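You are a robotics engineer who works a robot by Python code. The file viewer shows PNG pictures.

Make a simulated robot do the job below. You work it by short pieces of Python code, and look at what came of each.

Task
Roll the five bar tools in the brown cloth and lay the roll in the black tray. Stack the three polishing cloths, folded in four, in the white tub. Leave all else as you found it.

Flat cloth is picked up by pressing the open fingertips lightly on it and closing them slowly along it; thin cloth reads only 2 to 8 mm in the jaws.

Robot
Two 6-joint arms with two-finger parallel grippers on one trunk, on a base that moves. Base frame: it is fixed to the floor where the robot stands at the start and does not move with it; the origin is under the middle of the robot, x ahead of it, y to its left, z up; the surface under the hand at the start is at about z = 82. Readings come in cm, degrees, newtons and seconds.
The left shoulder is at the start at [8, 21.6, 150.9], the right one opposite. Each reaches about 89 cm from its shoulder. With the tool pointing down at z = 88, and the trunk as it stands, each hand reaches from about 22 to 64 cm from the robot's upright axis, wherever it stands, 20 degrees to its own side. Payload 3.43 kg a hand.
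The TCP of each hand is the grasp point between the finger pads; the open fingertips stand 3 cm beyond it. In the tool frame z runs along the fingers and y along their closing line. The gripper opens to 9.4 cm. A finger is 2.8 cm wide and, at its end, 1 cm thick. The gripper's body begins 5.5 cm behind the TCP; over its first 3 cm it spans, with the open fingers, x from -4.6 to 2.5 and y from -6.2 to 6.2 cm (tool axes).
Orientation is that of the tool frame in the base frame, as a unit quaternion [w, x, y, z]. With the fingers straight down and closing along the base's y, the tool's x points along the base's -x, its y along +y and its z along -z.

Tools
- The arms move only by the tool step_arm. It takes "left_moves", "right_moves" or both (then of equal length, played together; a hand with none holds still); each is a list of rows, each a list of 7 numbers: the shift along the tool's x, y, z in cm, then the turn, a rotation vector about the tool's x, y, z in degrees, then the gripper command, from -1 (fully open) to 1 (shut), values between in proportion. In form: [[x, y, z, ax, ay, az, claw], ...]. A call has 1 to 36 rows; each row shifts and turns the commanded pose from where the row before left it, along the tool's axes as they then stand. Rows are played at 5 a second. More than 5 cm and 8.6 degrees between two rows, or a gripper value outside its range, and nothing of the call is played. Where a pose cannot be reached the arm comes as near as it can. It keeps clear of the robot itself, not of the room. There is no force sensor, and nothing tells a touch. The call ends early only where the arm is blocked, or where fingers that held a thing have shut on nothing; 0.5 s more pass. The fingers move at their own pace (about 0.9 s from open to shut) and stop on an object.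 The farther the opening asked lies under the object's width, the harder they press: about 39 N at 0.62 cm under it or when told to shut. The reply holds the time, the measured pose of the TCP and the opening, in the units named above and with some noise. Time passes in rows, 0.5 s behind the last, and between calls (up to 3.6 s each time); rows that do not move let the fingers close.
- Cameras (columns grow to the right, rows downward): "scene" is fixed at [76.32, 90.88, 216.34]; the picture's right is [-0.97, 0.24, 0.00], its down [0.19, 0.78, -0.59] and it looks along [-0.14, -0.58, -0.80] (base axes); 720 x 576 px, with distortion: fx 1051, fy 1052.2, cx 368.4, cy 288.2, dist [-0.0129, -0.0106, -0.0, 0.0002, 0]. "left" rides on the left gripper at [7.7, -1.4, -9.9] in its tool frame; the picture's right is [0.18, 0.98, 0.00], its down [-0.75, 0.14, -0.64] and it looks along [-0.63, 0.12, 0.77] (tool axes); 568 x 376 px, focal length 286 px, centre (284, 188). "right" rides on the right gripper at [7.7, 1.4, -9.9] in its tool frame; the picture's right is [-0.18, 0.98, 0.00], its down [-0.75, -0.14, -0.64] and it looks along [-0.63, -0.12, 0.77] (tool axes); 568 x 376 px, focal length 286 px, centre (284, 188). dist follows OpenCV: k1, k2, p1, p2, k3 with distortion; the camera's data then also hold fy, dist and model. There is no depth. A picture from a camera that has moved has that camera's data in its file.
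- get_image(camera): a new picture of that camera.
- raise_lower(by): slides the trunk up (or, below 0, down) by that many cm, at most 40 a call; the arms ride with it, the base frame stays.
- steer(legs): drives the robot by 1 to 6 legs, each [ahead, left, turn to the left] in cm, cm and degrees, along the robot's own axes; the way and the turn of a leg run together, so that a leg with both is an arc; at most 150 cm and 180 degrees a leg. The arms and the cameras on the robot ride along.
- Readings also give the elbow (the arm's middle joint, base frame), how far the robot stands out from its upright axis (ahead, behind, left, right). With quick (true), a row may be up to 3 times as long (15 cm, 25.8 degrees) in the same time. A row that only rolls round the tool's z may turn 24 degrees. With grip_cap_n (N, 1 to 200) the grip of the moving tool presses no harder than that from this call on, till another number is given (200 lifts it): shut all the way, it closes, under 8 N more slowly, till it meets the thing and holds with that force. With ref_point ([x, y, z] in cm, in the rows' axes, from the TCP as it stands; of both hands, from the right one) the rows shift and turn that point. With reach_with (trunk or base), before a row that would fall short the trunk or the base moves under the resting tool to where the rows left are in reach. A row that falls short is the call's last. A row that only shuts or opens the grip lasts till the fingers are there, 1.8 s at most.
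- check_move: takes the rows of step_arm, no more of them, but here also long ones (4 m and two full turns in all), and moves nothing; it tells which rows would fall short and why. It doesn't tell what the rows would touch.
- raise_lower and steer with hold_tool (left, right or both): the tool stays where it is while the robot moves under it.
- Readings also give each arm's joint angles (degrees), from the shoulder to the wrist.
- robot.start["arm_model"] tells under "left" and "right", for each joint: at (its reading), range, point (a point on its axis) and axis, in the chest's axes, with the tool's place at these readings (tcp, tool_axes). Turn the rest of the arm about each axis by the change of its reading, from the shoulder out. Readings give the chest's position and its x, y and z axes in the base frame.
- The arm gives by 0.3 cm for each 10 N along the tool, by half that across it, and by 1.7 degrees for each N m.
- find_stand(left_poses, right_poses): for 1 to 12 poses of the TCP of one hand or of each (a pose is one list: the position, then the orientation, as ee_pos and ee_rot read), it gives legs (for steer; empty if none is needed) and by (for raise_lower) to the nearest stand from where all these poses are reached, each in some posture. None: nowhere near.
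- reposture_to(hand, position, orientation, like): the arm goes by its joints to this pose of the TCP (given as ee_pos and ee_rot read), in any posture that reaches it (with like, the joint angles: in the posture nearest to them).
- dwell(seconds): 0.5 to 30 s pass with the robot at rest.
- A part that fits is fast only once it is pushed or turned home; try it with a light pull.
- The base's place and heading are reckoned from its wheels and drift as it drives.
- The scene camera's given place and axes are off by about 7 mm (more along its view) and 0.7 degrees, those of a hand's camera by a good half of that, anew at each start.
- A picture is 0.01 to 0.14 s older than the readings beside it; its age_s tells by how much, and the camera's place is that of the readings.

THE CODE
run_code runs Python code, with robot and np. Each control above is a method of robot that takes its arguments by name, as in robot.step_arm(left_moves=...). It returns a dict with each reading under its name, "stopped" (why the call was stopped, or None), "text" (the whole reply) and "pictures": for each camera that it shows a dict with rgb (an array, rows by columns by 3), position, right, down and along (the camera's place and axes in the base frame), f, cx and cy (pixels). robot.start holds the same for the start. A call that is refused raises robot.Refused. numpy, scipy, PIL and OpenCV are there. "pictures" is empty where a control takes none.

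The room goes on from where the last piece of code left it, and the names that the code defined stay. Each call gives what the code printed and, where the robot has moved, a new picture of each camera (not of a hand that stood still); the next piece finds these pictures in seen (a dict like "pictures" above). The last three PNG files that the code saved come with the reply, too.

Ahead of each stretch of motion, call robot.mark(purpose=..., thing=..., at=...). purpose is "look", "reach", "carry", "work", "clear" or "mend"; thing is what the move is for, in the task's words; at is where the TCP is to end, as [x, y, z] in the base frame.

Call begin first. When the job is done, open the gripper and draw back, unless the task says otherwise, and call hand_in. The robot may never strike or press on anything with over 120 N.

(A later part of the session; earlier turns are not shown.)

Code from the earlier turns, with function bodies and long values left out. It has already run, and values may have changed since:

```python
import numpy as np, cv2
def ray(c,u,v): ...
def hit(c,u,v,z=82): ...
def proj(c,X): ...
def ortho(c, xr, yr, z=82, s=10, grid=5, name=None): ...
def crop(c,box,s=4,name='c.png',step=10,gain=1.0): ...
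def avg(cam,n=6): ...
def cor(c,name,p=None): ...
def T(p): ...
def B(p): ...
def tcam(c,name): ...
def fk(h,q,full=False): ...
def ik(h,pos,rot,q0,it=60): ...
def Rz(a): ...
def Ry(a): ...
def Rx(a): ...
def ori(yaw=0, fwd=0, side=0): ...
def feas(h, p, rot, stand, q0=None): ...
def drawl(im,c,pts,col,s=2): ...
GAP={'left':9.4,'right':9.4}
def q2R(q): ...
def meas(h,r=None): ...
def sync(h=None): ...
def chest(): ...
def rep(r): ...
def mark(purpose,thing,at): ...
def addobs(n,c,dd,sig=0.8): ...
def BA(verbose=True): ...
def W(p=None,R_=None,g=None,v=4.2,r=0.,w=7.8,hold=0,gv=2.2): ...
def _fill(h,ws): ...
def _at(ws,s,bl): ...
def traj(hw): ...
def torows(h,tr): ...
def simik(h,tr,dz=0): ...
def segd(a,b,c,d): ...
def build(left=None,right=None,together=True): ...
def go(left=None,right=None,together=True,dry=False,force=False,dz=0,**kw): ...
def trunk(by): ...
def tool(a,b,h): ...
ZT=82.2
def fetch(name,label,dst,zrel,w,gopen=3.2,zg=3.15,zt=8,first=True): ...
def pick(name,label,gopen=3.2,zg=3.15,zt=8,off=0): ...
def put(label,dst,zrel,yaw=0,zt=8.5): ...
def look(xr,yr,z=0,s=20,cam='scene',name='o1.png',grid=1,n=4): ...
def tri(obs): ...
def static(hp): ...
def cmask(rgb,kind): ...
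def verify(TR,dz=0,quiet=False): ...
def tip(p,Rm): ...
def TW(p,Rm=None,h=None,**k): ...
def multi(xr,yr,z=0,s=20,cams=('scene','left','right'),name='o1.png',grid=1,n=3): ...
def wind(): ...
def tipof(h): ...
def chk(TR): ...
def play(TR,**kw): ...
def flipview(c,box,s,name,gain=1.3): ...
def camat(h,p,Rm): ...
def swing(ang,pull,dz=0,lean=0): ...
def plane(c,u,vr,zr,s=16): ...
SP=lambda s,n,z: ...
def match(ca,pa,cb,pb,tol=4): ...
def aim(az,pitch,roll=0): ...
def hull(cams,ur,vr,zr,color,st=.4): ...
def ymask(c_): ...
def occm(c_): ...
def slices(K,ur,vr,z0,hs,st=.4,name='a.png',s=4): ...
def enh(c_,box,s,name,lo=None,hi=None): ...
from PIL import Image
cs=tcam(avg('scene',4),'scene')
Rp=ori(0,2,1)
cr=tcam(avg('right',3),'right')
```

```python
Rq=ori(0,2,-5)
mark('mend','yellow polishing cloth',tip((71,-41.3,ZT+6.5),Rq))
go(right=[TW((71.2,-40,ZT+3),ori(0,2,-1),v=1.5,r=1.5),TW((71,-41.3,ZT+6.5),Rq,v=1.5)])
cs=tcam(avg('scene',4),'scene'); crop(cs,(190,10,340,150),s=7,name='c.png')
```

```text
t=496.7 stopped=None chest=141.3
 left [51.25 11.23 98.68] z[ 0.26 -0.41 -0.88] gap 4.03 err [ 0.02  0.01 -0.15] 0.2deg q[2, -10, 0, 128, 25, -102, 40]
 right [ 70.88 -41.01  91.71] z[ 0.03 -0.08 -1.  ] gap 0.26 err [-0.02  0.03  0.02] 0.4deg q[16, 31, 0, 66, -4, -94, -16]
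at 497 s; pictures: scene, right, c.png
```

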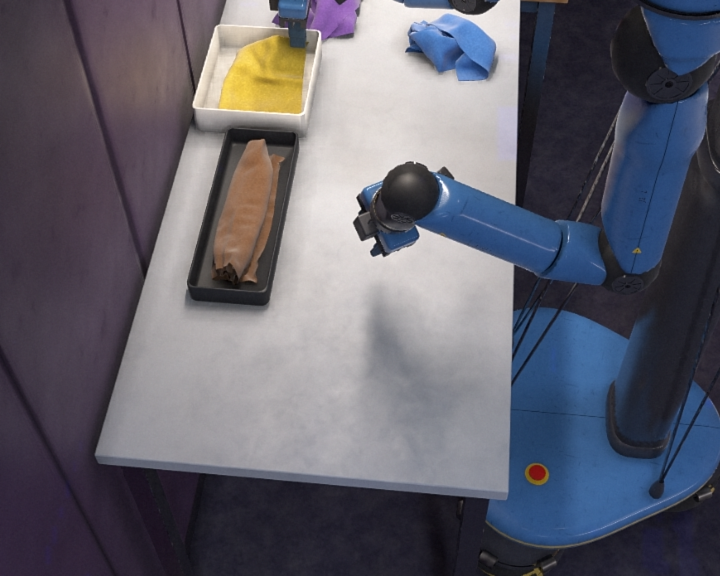

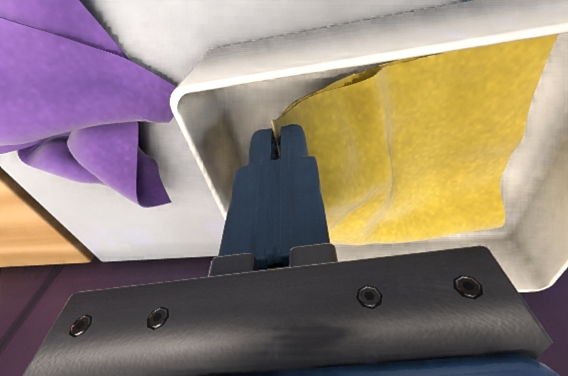

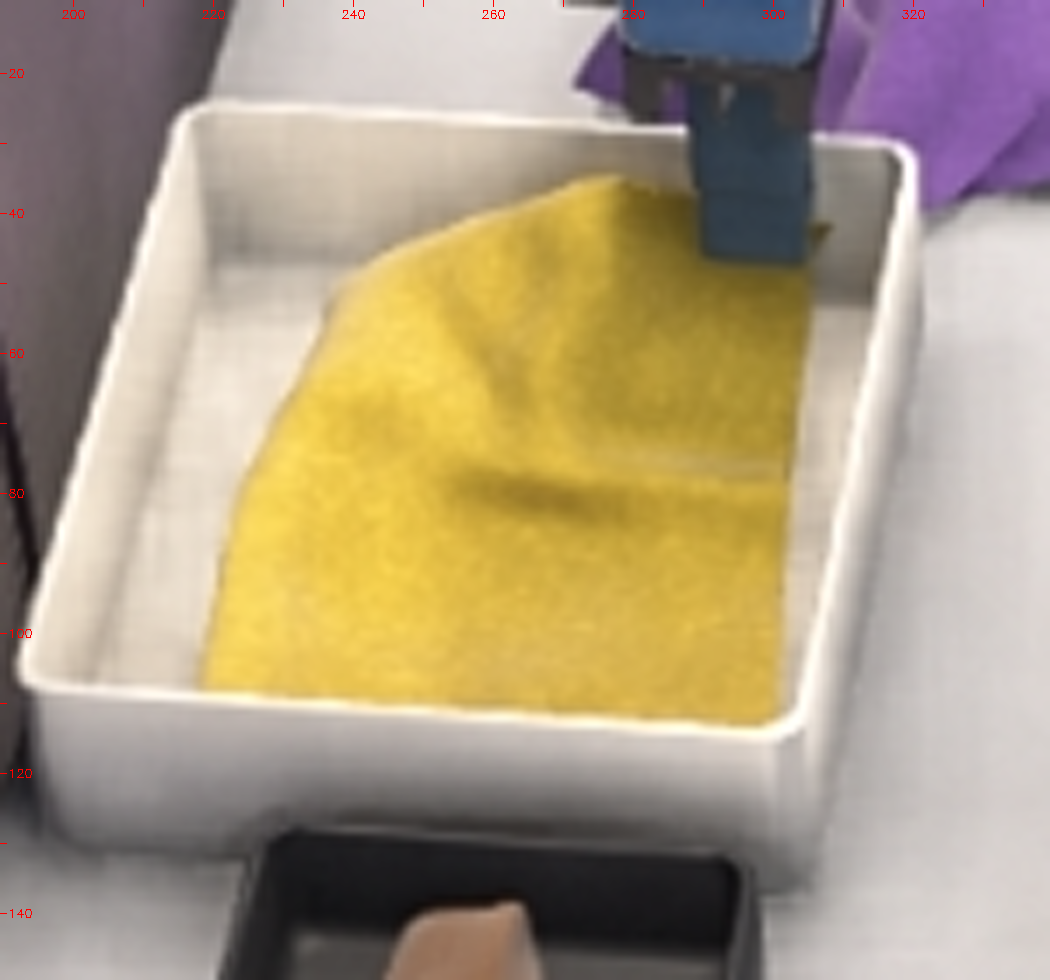

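```python
Cc=multi((64,90),(-48,-19),z=1.0,s=22,cams=('scene','right'),grid=2)
crop(Cc['right'],(230,20,568,280),s=3,name='c.png')
```

```text
at 497 s; pictures: o1.png, c.png
```

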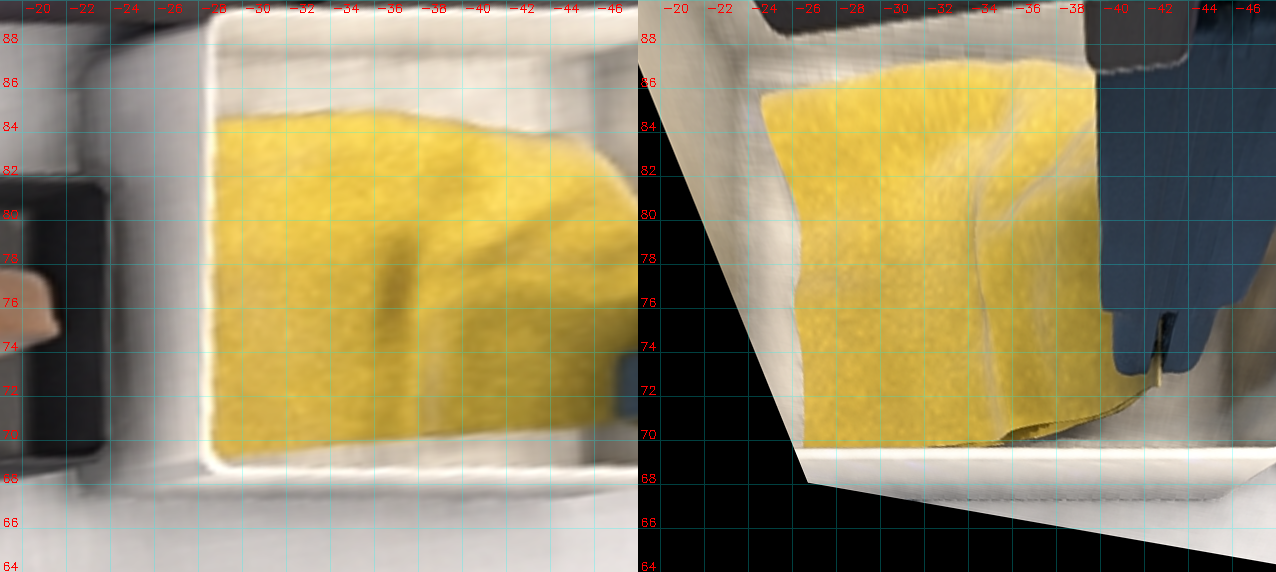

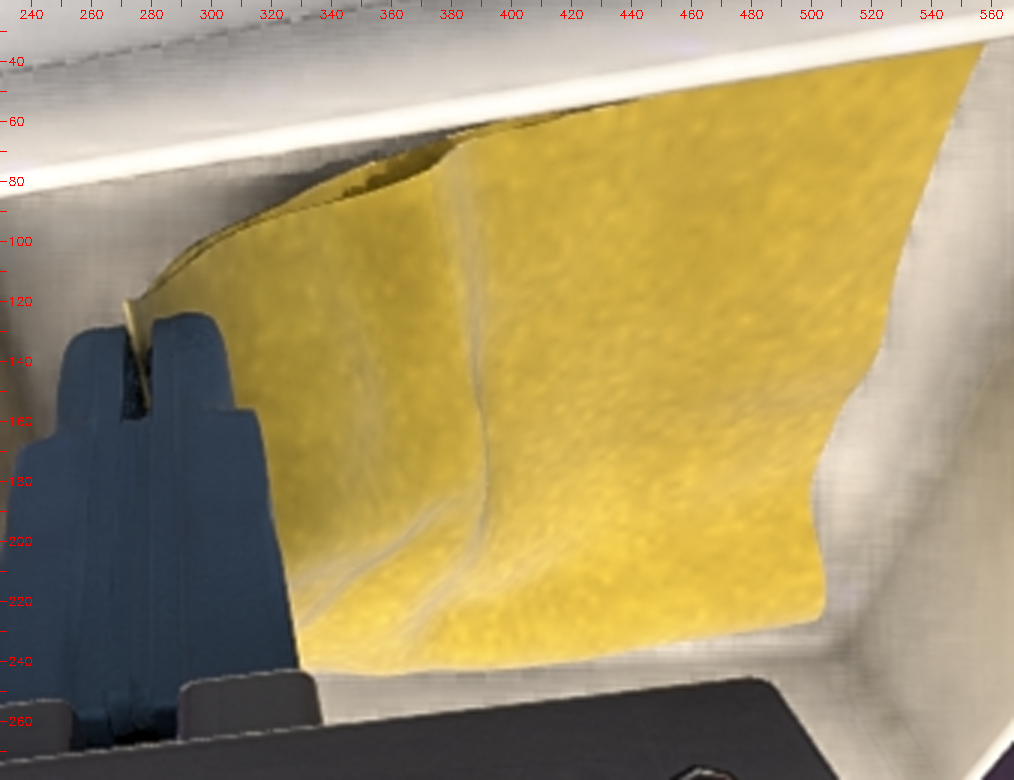

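```python
Rq=ori(0,2,-8)
mark('mend','yellow polishing cloth',tip((73.9,-42.0,ZT+2.2),Rq))
go(right=[TW((75.2,-41.8,ZT+7),Rq,v=1.5,r=1.2),TW((73.9,-42.0,ZT+2.2),Rq,v=1.2)])
Cc=multi((64,90),(-48,-19),z=1.0,s=22,cams=('scene','right'),grid=2)
crop(Cc['scene'],(190,10,340,150),s=7,name='c.png')
```

```text
t=498.7 stopped=None chest=141.3
 left [51.26 11.23 98.67] z[ 0.26 -0.41 -0.88] gap 4.03 err [ 0.04  0.   -0.16] 0.2deg q[2, -10, 0, 128, 25, -102, 40]
 right [ 73.79 -41.5   87.33] z[ 0.03 -0.14 -0.99] gap 0.26 err [-0.01  0.08 -0.04] 0.1deg q[14, 38, 0, 45, -7, -79, -14]
at 499 s; pictures: scene, right, o1.png, c.png
```

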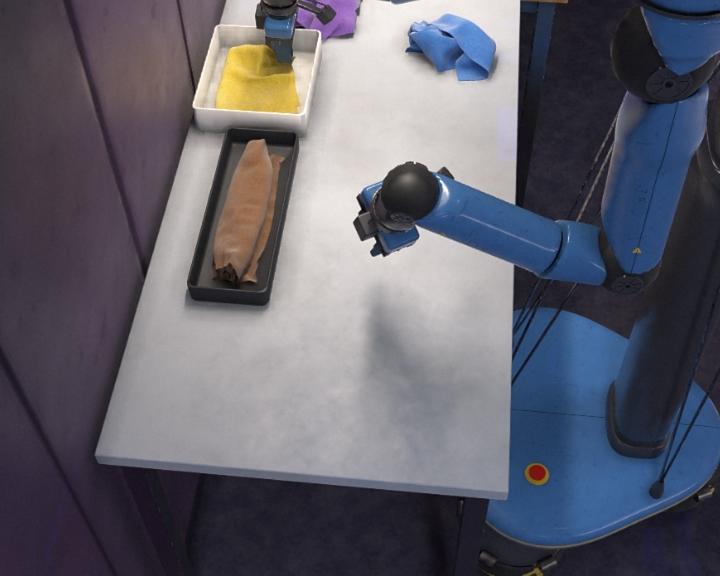

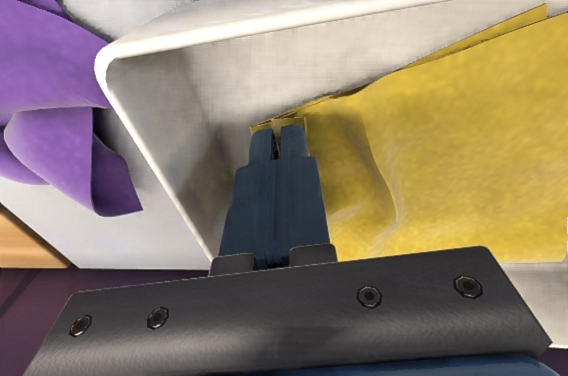

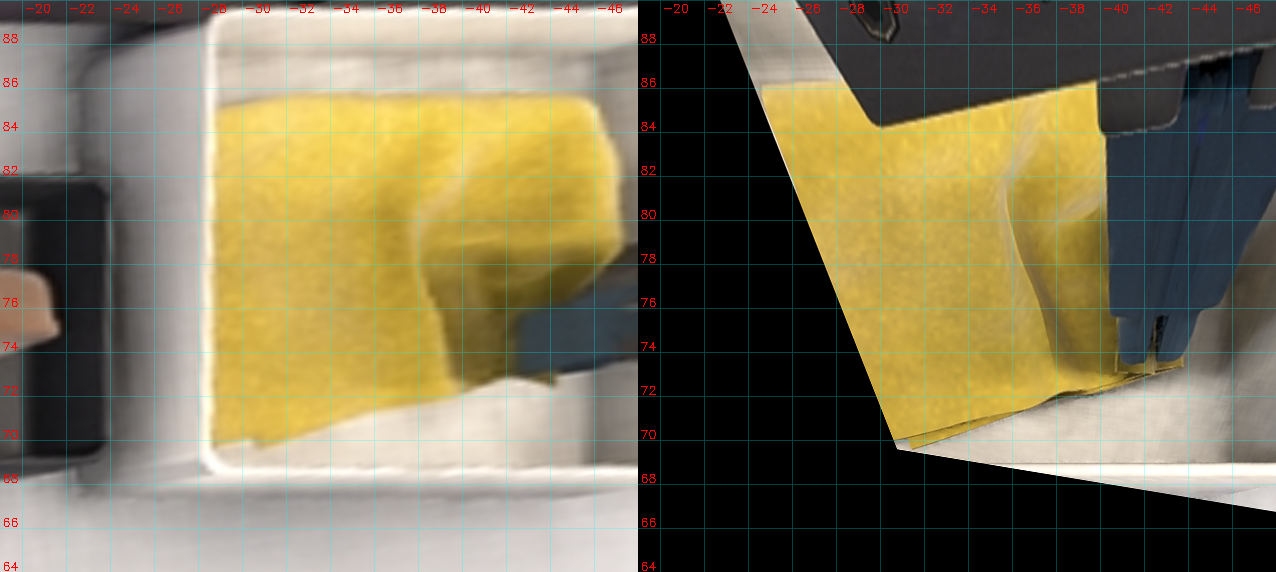

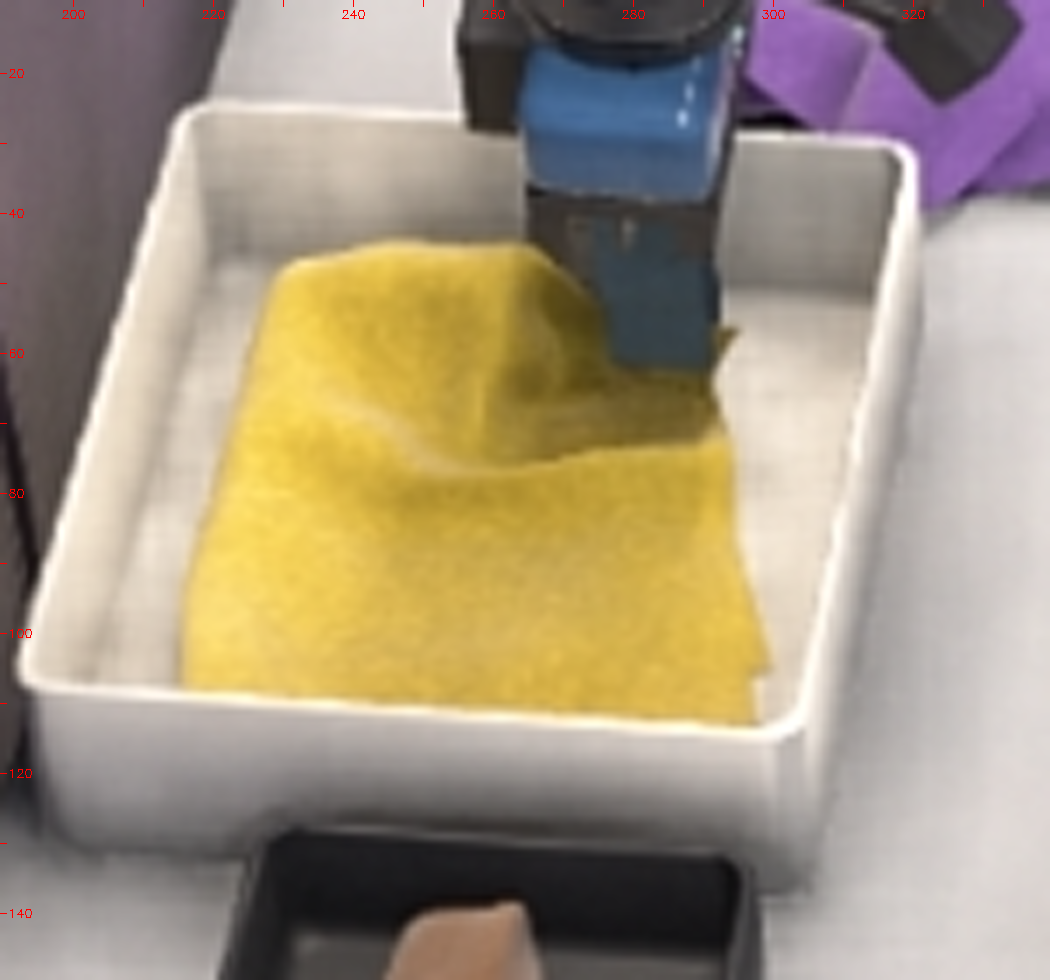

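```python
Rq=ori(0,2,-8)
mark('clear','yellow polishing cloth',tip((72,-39,ZT+13),ori(0,5,0)))
go(right=[TW((73.7,-41.9,ZT+2.0),Rq,g=1.6,v=1,gv=1.2,hold=1),TW((73.4,-41.2,ZT+7.5),Rq,v=2,r=2),TW((72,-39,ZT+13),ori(0,5,0),g=3.9,v=3)])
Cc=multi((64,90),(-48,-19),z=1.2,s=22,cams=('scene','right'),grid=2)
crop(Cc['scene'],(190,10,340,150),s=7,name='c.png')
crop(Cc['right'],(200,20,568,280),s=3,name='d.png')
```

```text
t=501.1 stopped=None chest=141.3
 left [51.27 11.25 98.67] z[ 0.26 -0.41 -0.88] gap 4.03 err [ 0.05  0.03 -0.16] 0.2deg q[2, -10, 0, 128, 25, -102, 40]
 right [ 71.8  -38.9   98.22] z[ 0.09 -0.   -1.  ] gap 3.95 err [0.07 0.1  0.03] 0.1deg q[15, 32, 0, 76, 1, -103, -15]
at 501 s; pictures: scene, right, o1.png, c.png, d.png
```

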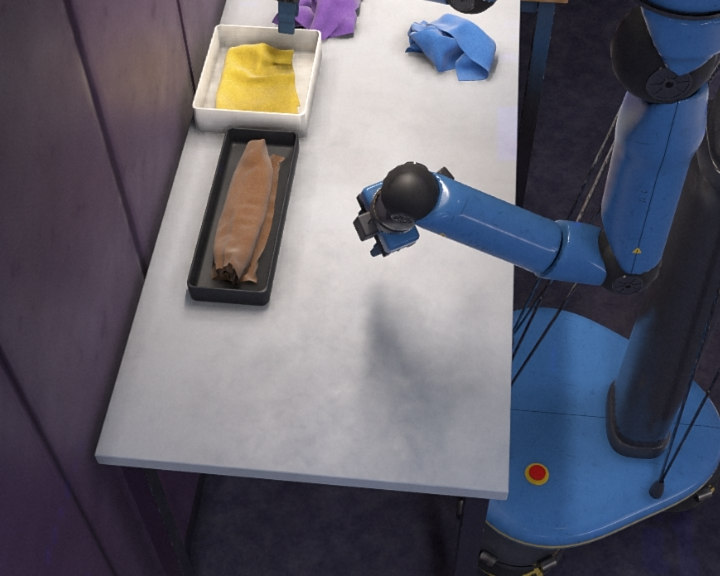

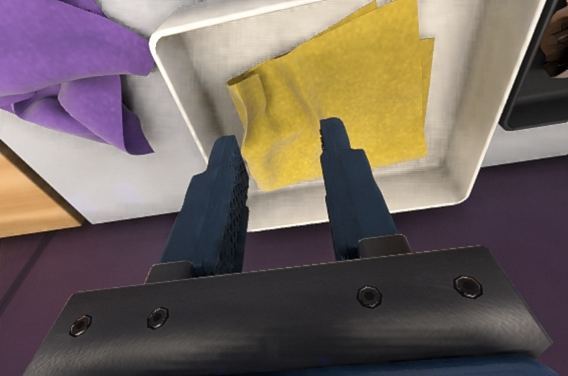

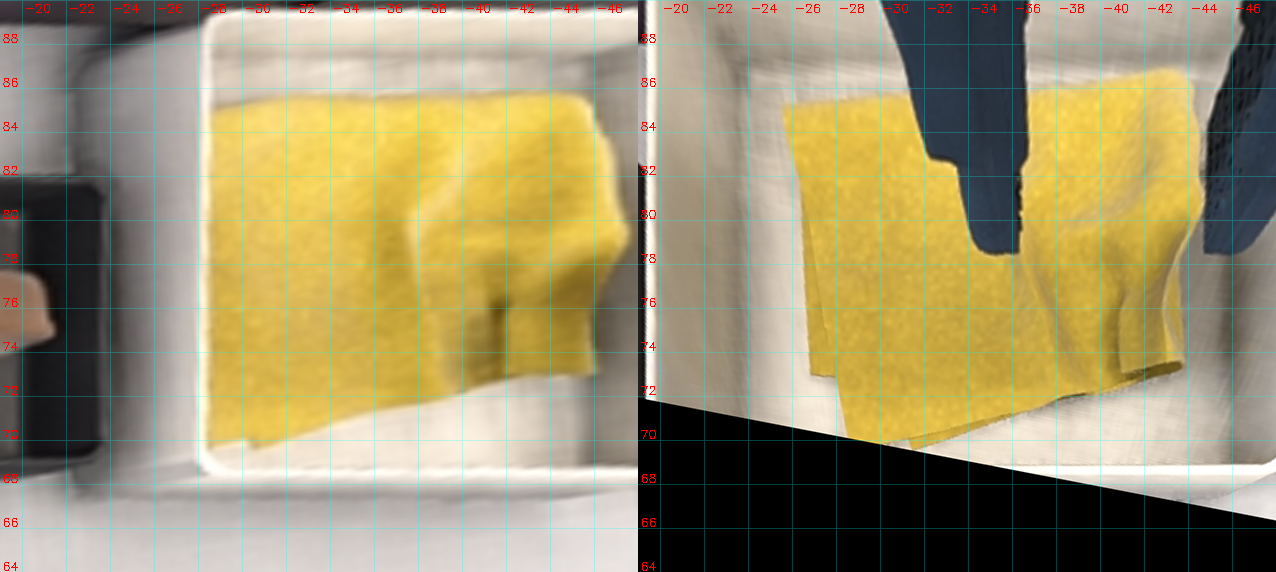

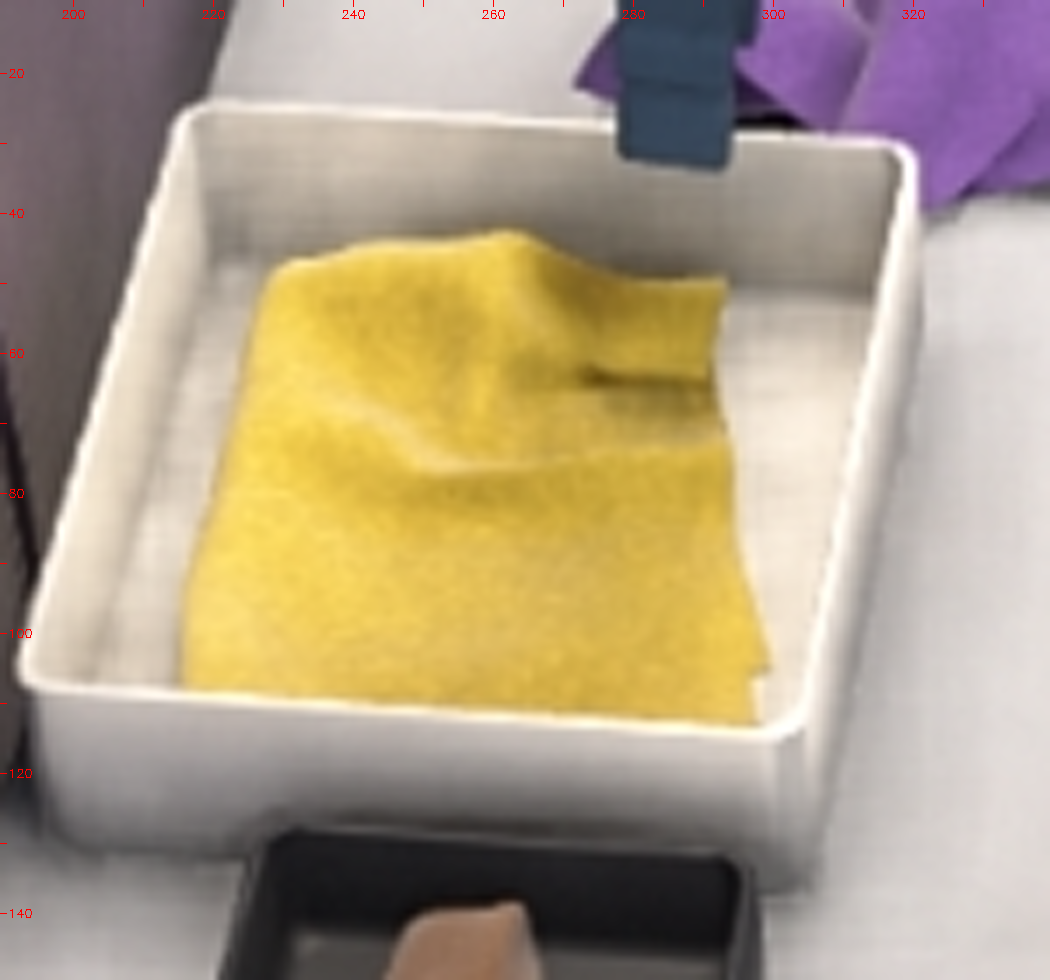

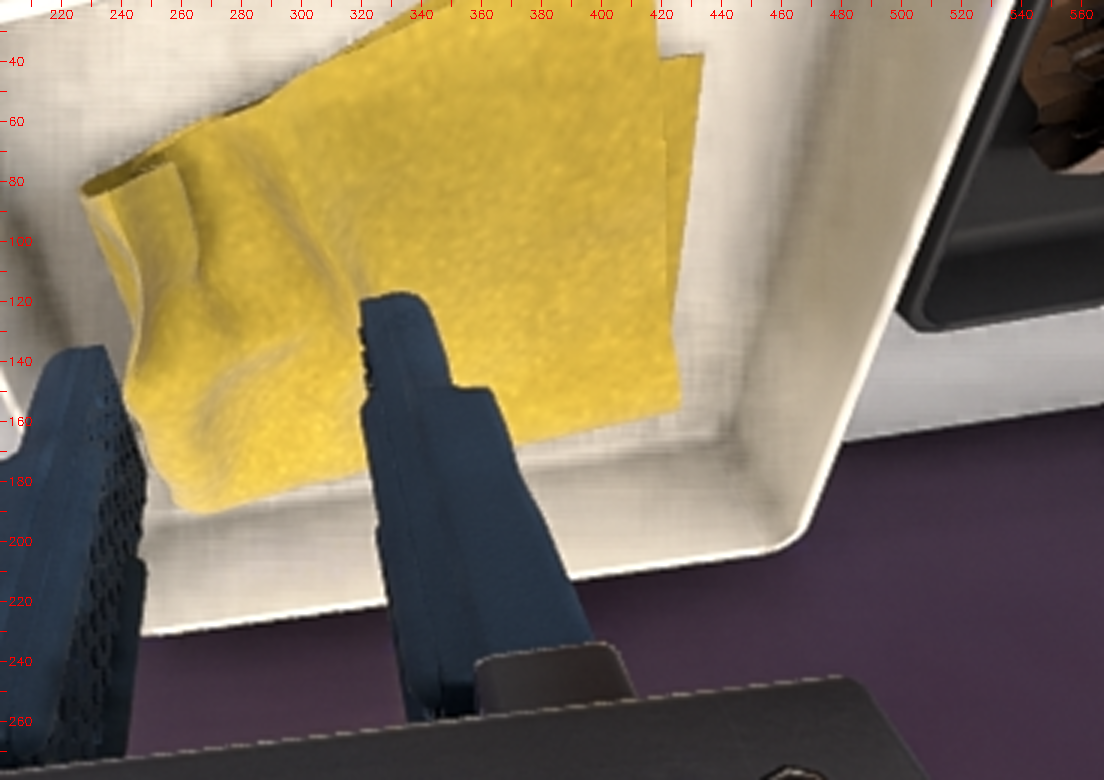

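```python
Rp=ori(10,-1,0)
mark('mend','yellow polishing cloth',tip((70.8,-32,ZT+.5),Rp))
go(right=[TW((70.9,-32.3,ZT+8),Rp,g=3.9,v=3,r=2.5),TW((70.8,-32,ZT+2),Rp,v=2),TW((70.8,-32,ZT+.5),Rp,v=.8,hold=1),TW((70.8,-32,ZT+.5),Rp,g=0,gv=.65,hold=2)])
cs=tcam(avg('scene',4),'scene'); crop(cs,(190,10,340,150),s=7,name='c.png')
```

```text
t=507.0 stopped=None chest=141.3
 left [51.24 11.25 98.68] z[ 0.26 -0.41 -0.88] gap 4.03 err [ 0.02  0.03 -0.15] 0.2deg q[2, -10, 0, 128, 25, -102, 40]
 right [ 70.89 -31.89  85.79] z[-0.02  0.   -1.  ] gap 0.13 err [0.04 0.11 0.09] 0.1deg q[8, 31, 0, 55, 0, -87, -18]
at 507 s; pictures: scene, right, c.png
```

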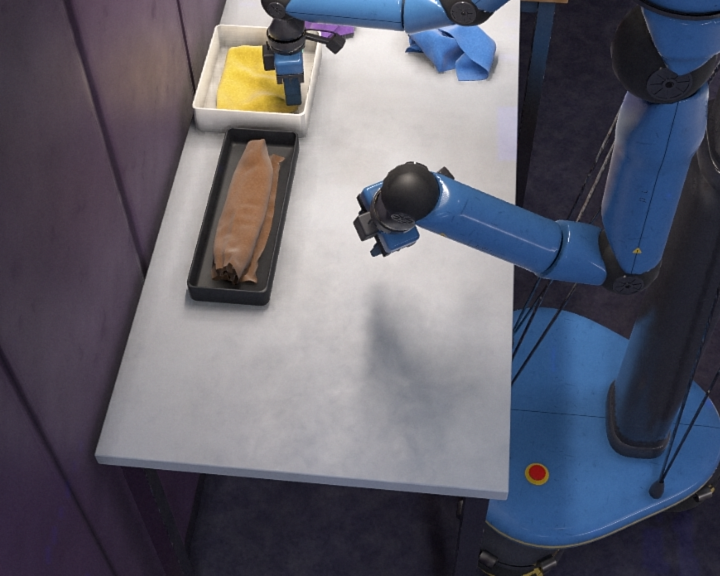

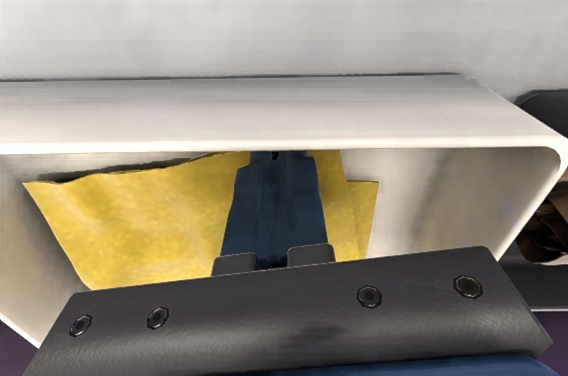

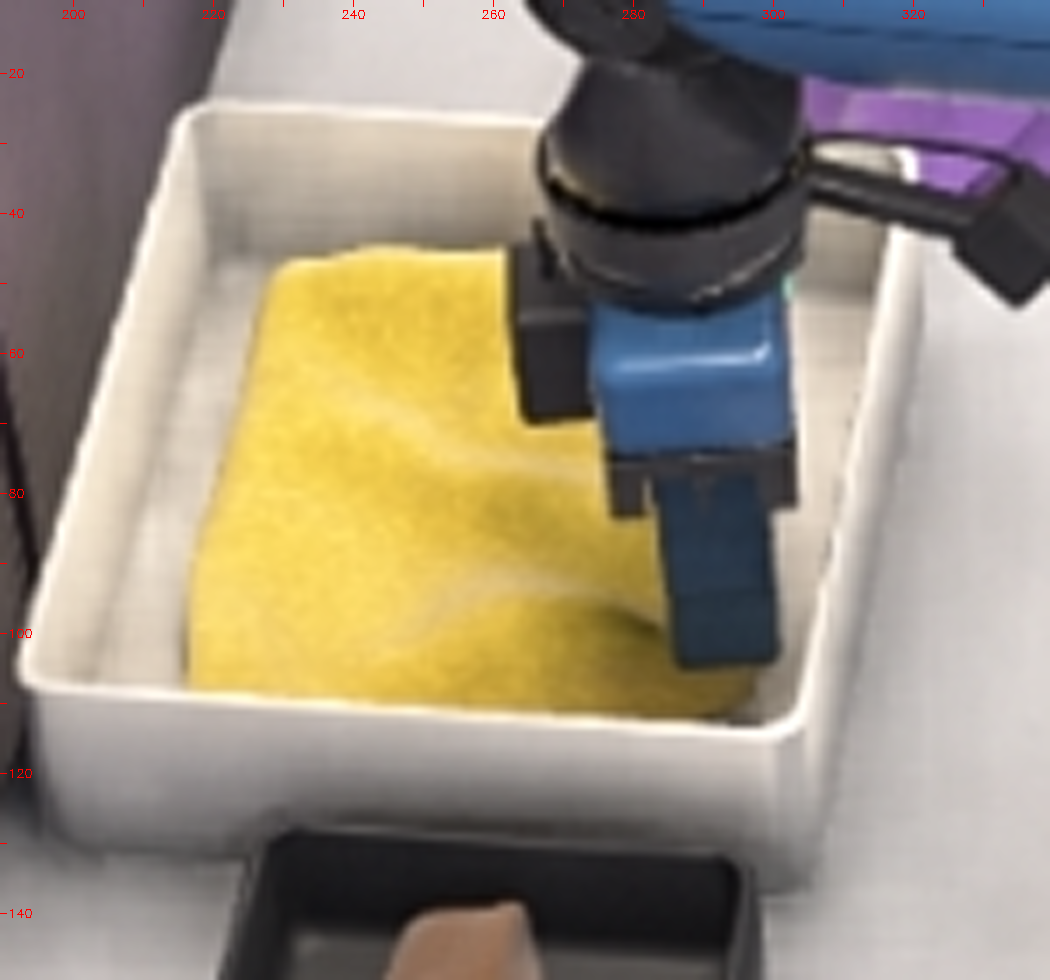

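```python
Rq=ori(2,3,0)
mark('mend','yellow polishing cloth',tip((74.6,-31.8,ZT+4.5),Rq))
go(right=[TW((71.6,-32,ZT+4.2),ori(7,1,0),v=1.4,r=1.5),TW((74.6,-31.8,ZT+4.5),Rq,v=1.2)])
Cc=multi((64,90),(-48,-19),z=1.2,s=22,cams=('scene','right'),grid=2)
crop(Cc['scene'],(190,10,340,150),s=7,name='c.png')
crop(Cc['right'],(20,40,420,280),s=3,name='d.png')
```

```text
t=508.6 stopped=None chest=141.3
 left [51.26 11.24 98.68] z[ 0.26 -0.41 -0.88] gap 4.03 err [ 0.03  0.01 -0.15] 0.2deg q[2, -10, 0, 128, 25, -102, 40]
 right [ 74.53 -31.68  89.73] z[ 0.05  0.   -1.  ] gap 0.13 err [0.08 0.12 0.03] 0.2deg q[7, 35, 0, 56, 1, -88, -10]
at 509 s; pictures: scene, right, o1.png, c.png, d.png
```

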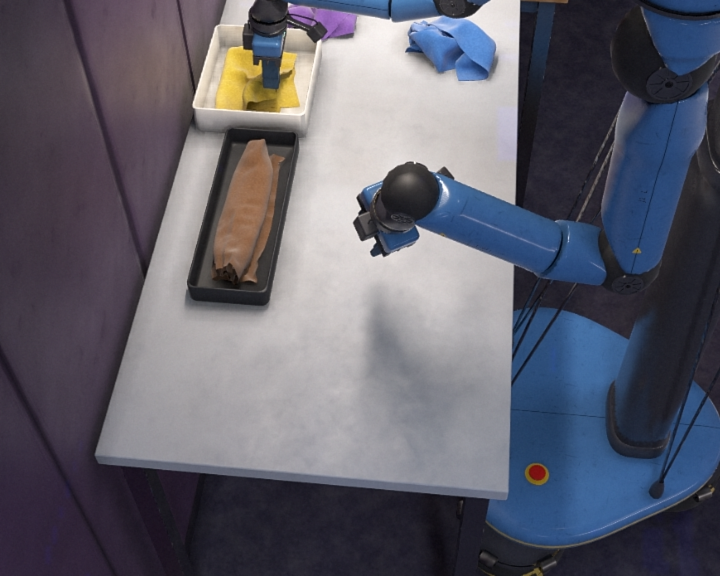

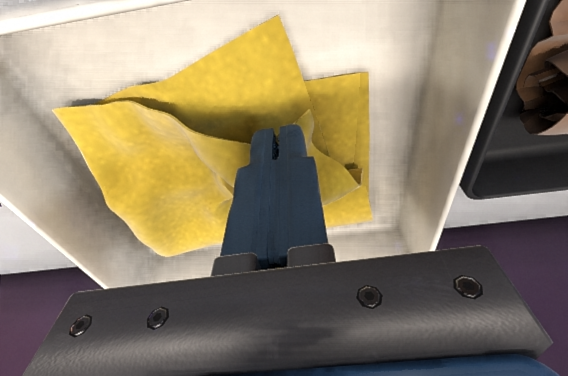

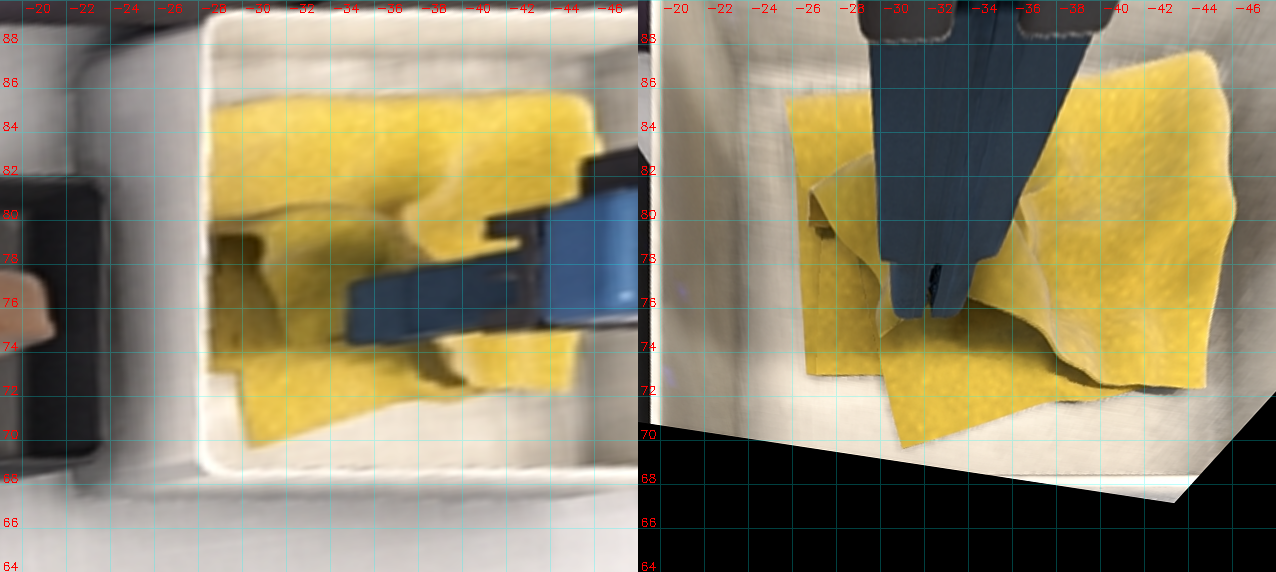

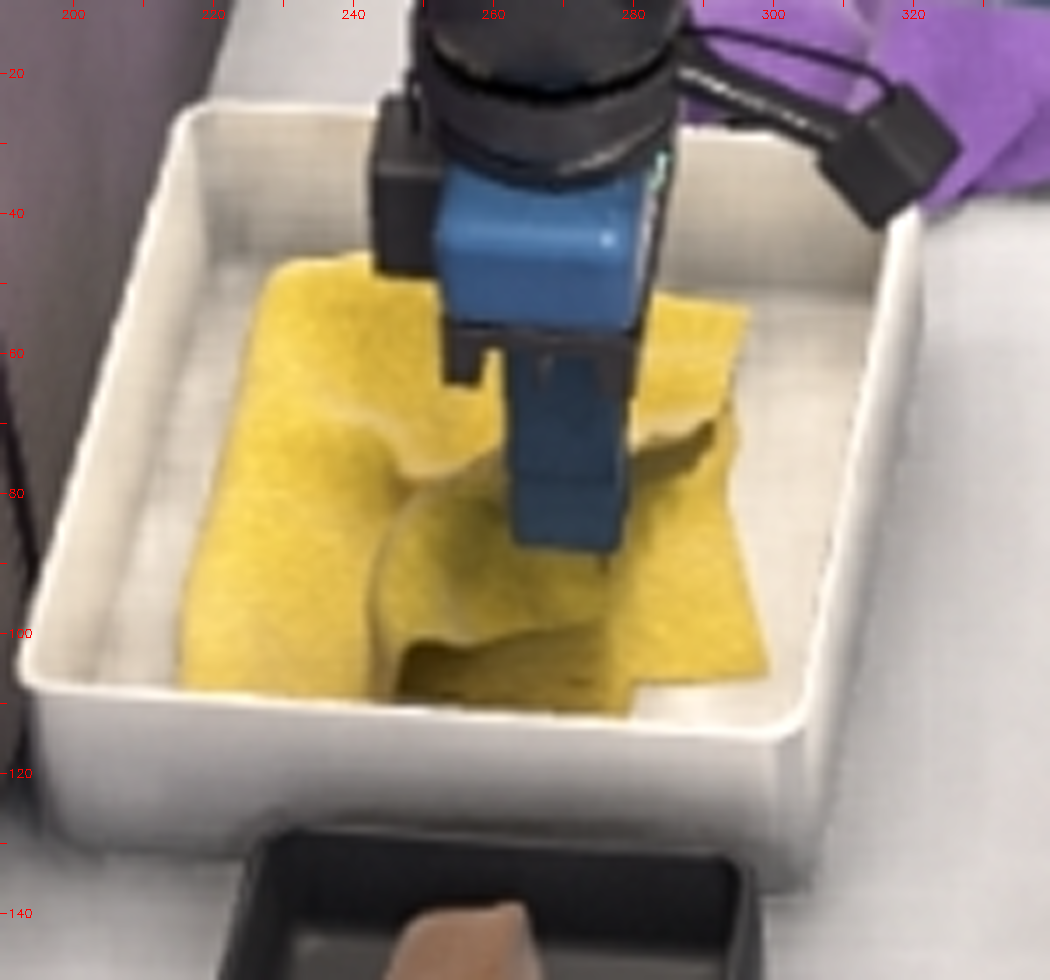

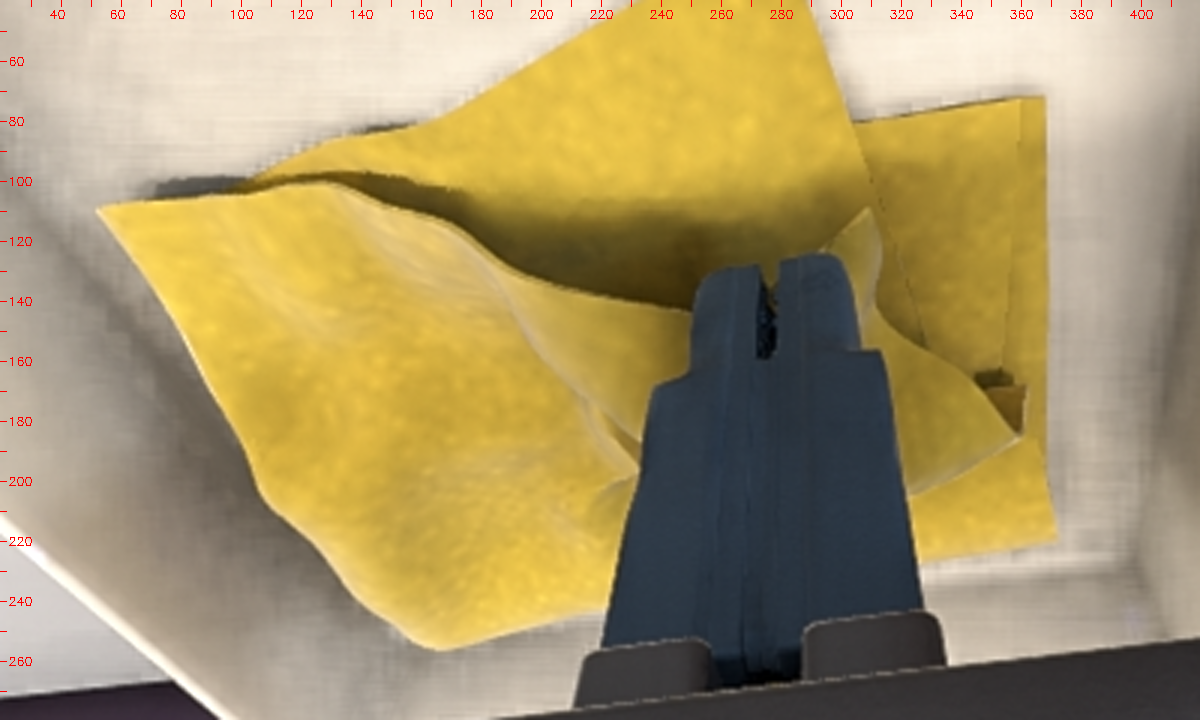

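```python
Rq=ori(3,1,0)
mark('mend','yellow polishing cloth',tip((72.1,-31.8,ZT+1.3),Rq))
go(right=[TW((71.8,-31.8,ZT+3.0),Rq,v=1.2,r=.8),TW((72.1,-31.8,ZT+1.3),Rq,v=.8),TW((72.1,-30.1,ZT+1.3),Rq,g=3.4,gv=1.0,hold=1),TW((73.5,-31,ZT+5.5),Rq,v=2)])
Cc=multi((64,90),(-48,-19),z=1.0,s=22,cams=('scene','right'),grid=2)
crop(Cc['scene'],(190,10,340,150),s=7,name='c.png')
crop(Cc['right'],(20,0,420,280),s=3,name='d.png')
```

```text
t=512.2 stopped=None chest=141.3
 left [51.27 11.24 98.67] z[ 0.26 -0.41 -0.88] gap 4.03 err [ 0.04  0.01 -0.16] 0.2deg q[2, -10, 0, 128, 25, -102, 40]
 right [ 73.44 -30.9   90.72] z[ 0.02 -0.   -1.  ] gap 3.38 err [-0.01  0.1   0.02] 0.3deg q[6, 33, 0, 60, 0, -92, -10]
at 512 s; pictures: scene, right, o1.png, c.png, d.png
```

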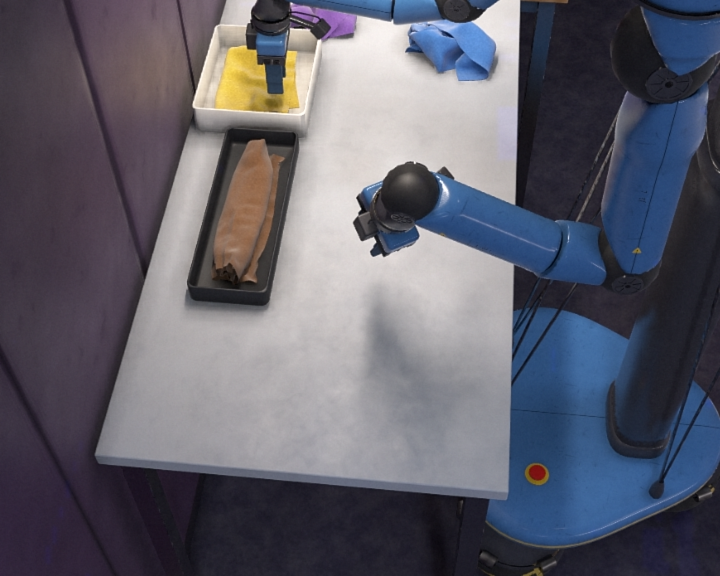

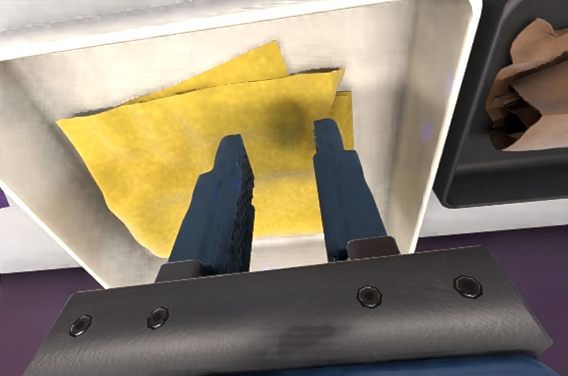

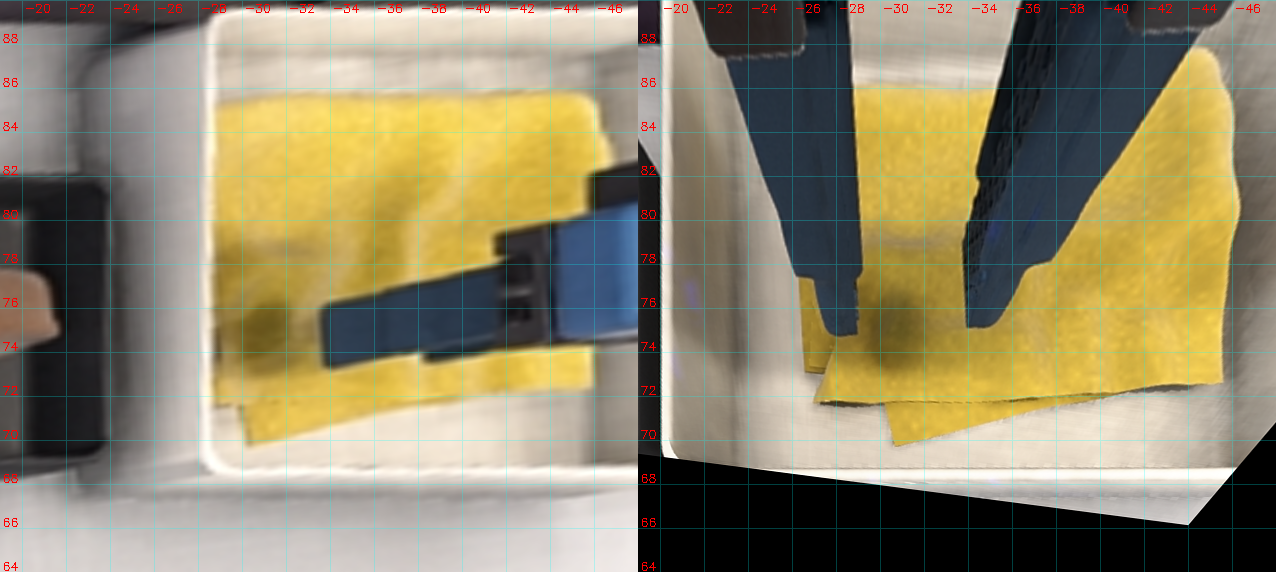

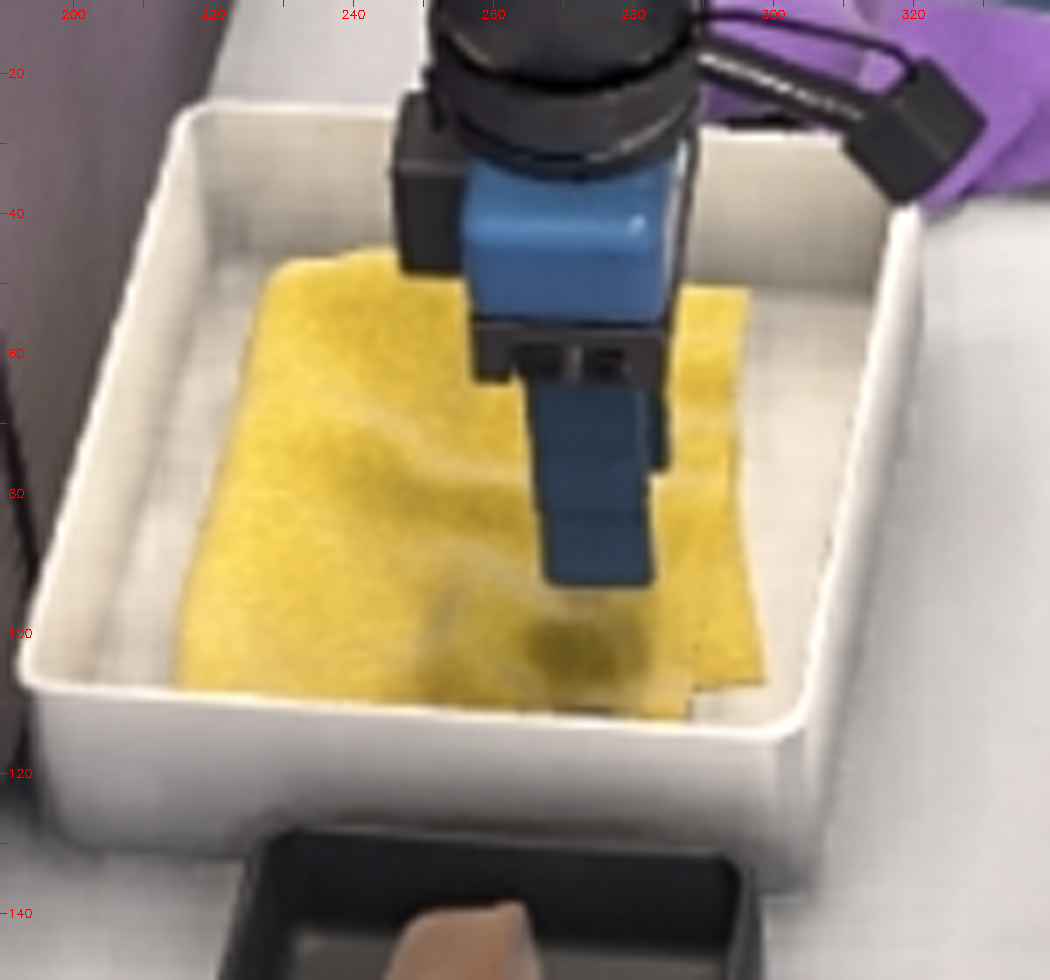

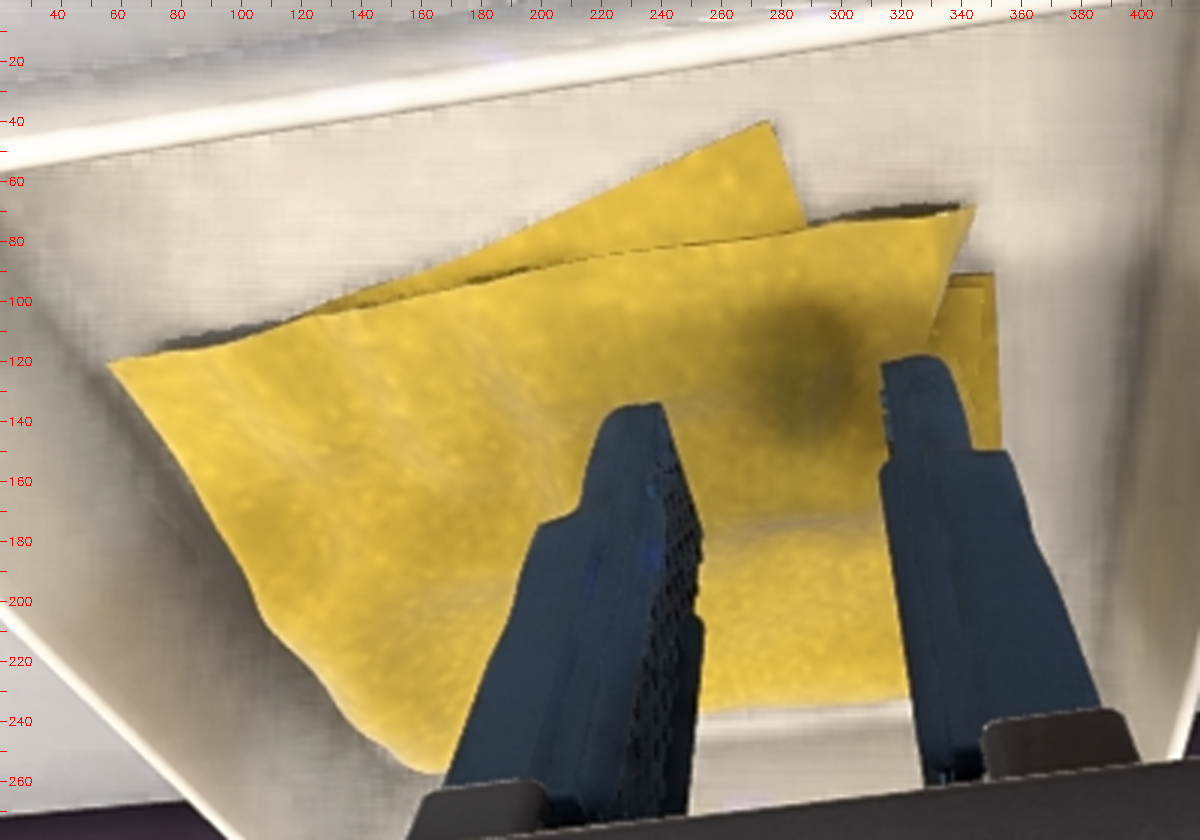

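```python
Rq=ori(0,-1,0)
mark('mend','yellow polishing cloth',tip((70.3,-29.2,ZT+.5),Rq))
go(right=[TW((70.3,-32.0,ZT+3),Rq,g=0,v=1.6,r=1),TW((70.2,-32.0,ZT+.5),Rq,v=.8,hold=1),TW((70.3,-29.2,ZT+.5),Rq,v=.6,hold=1),TW((71.2,-29.5,ZT+5.5),ori(0,0,0),v=2)])
Cc=multi((64,90),(-48,-19),z=1.0,s=22,cams=('scene','right'),grid=2)
crop(Cc['scene'],(190,10,340,150),s=7,name='c.png')
```

```text
t=516.4 stopped=None chest=141.3
 left [51.27 11.24 98.67] z[ 0.26 -0.41 -0.88] gap 4.03 err [ 0.04  0.01 -0.16] 0.2deg q[2, -10, 0, 128, 25, -102, 40]
 right [ 71.21 -29.45  90.76] z[-0.01 -0.   -1.  ] gap 0.00 err [0.01 0.05 0.06] 0.4deg q[5, 30, 0, 67, 0, -96, -5]
at 516 s; pictures: scene, right, o1.png, c.png
```

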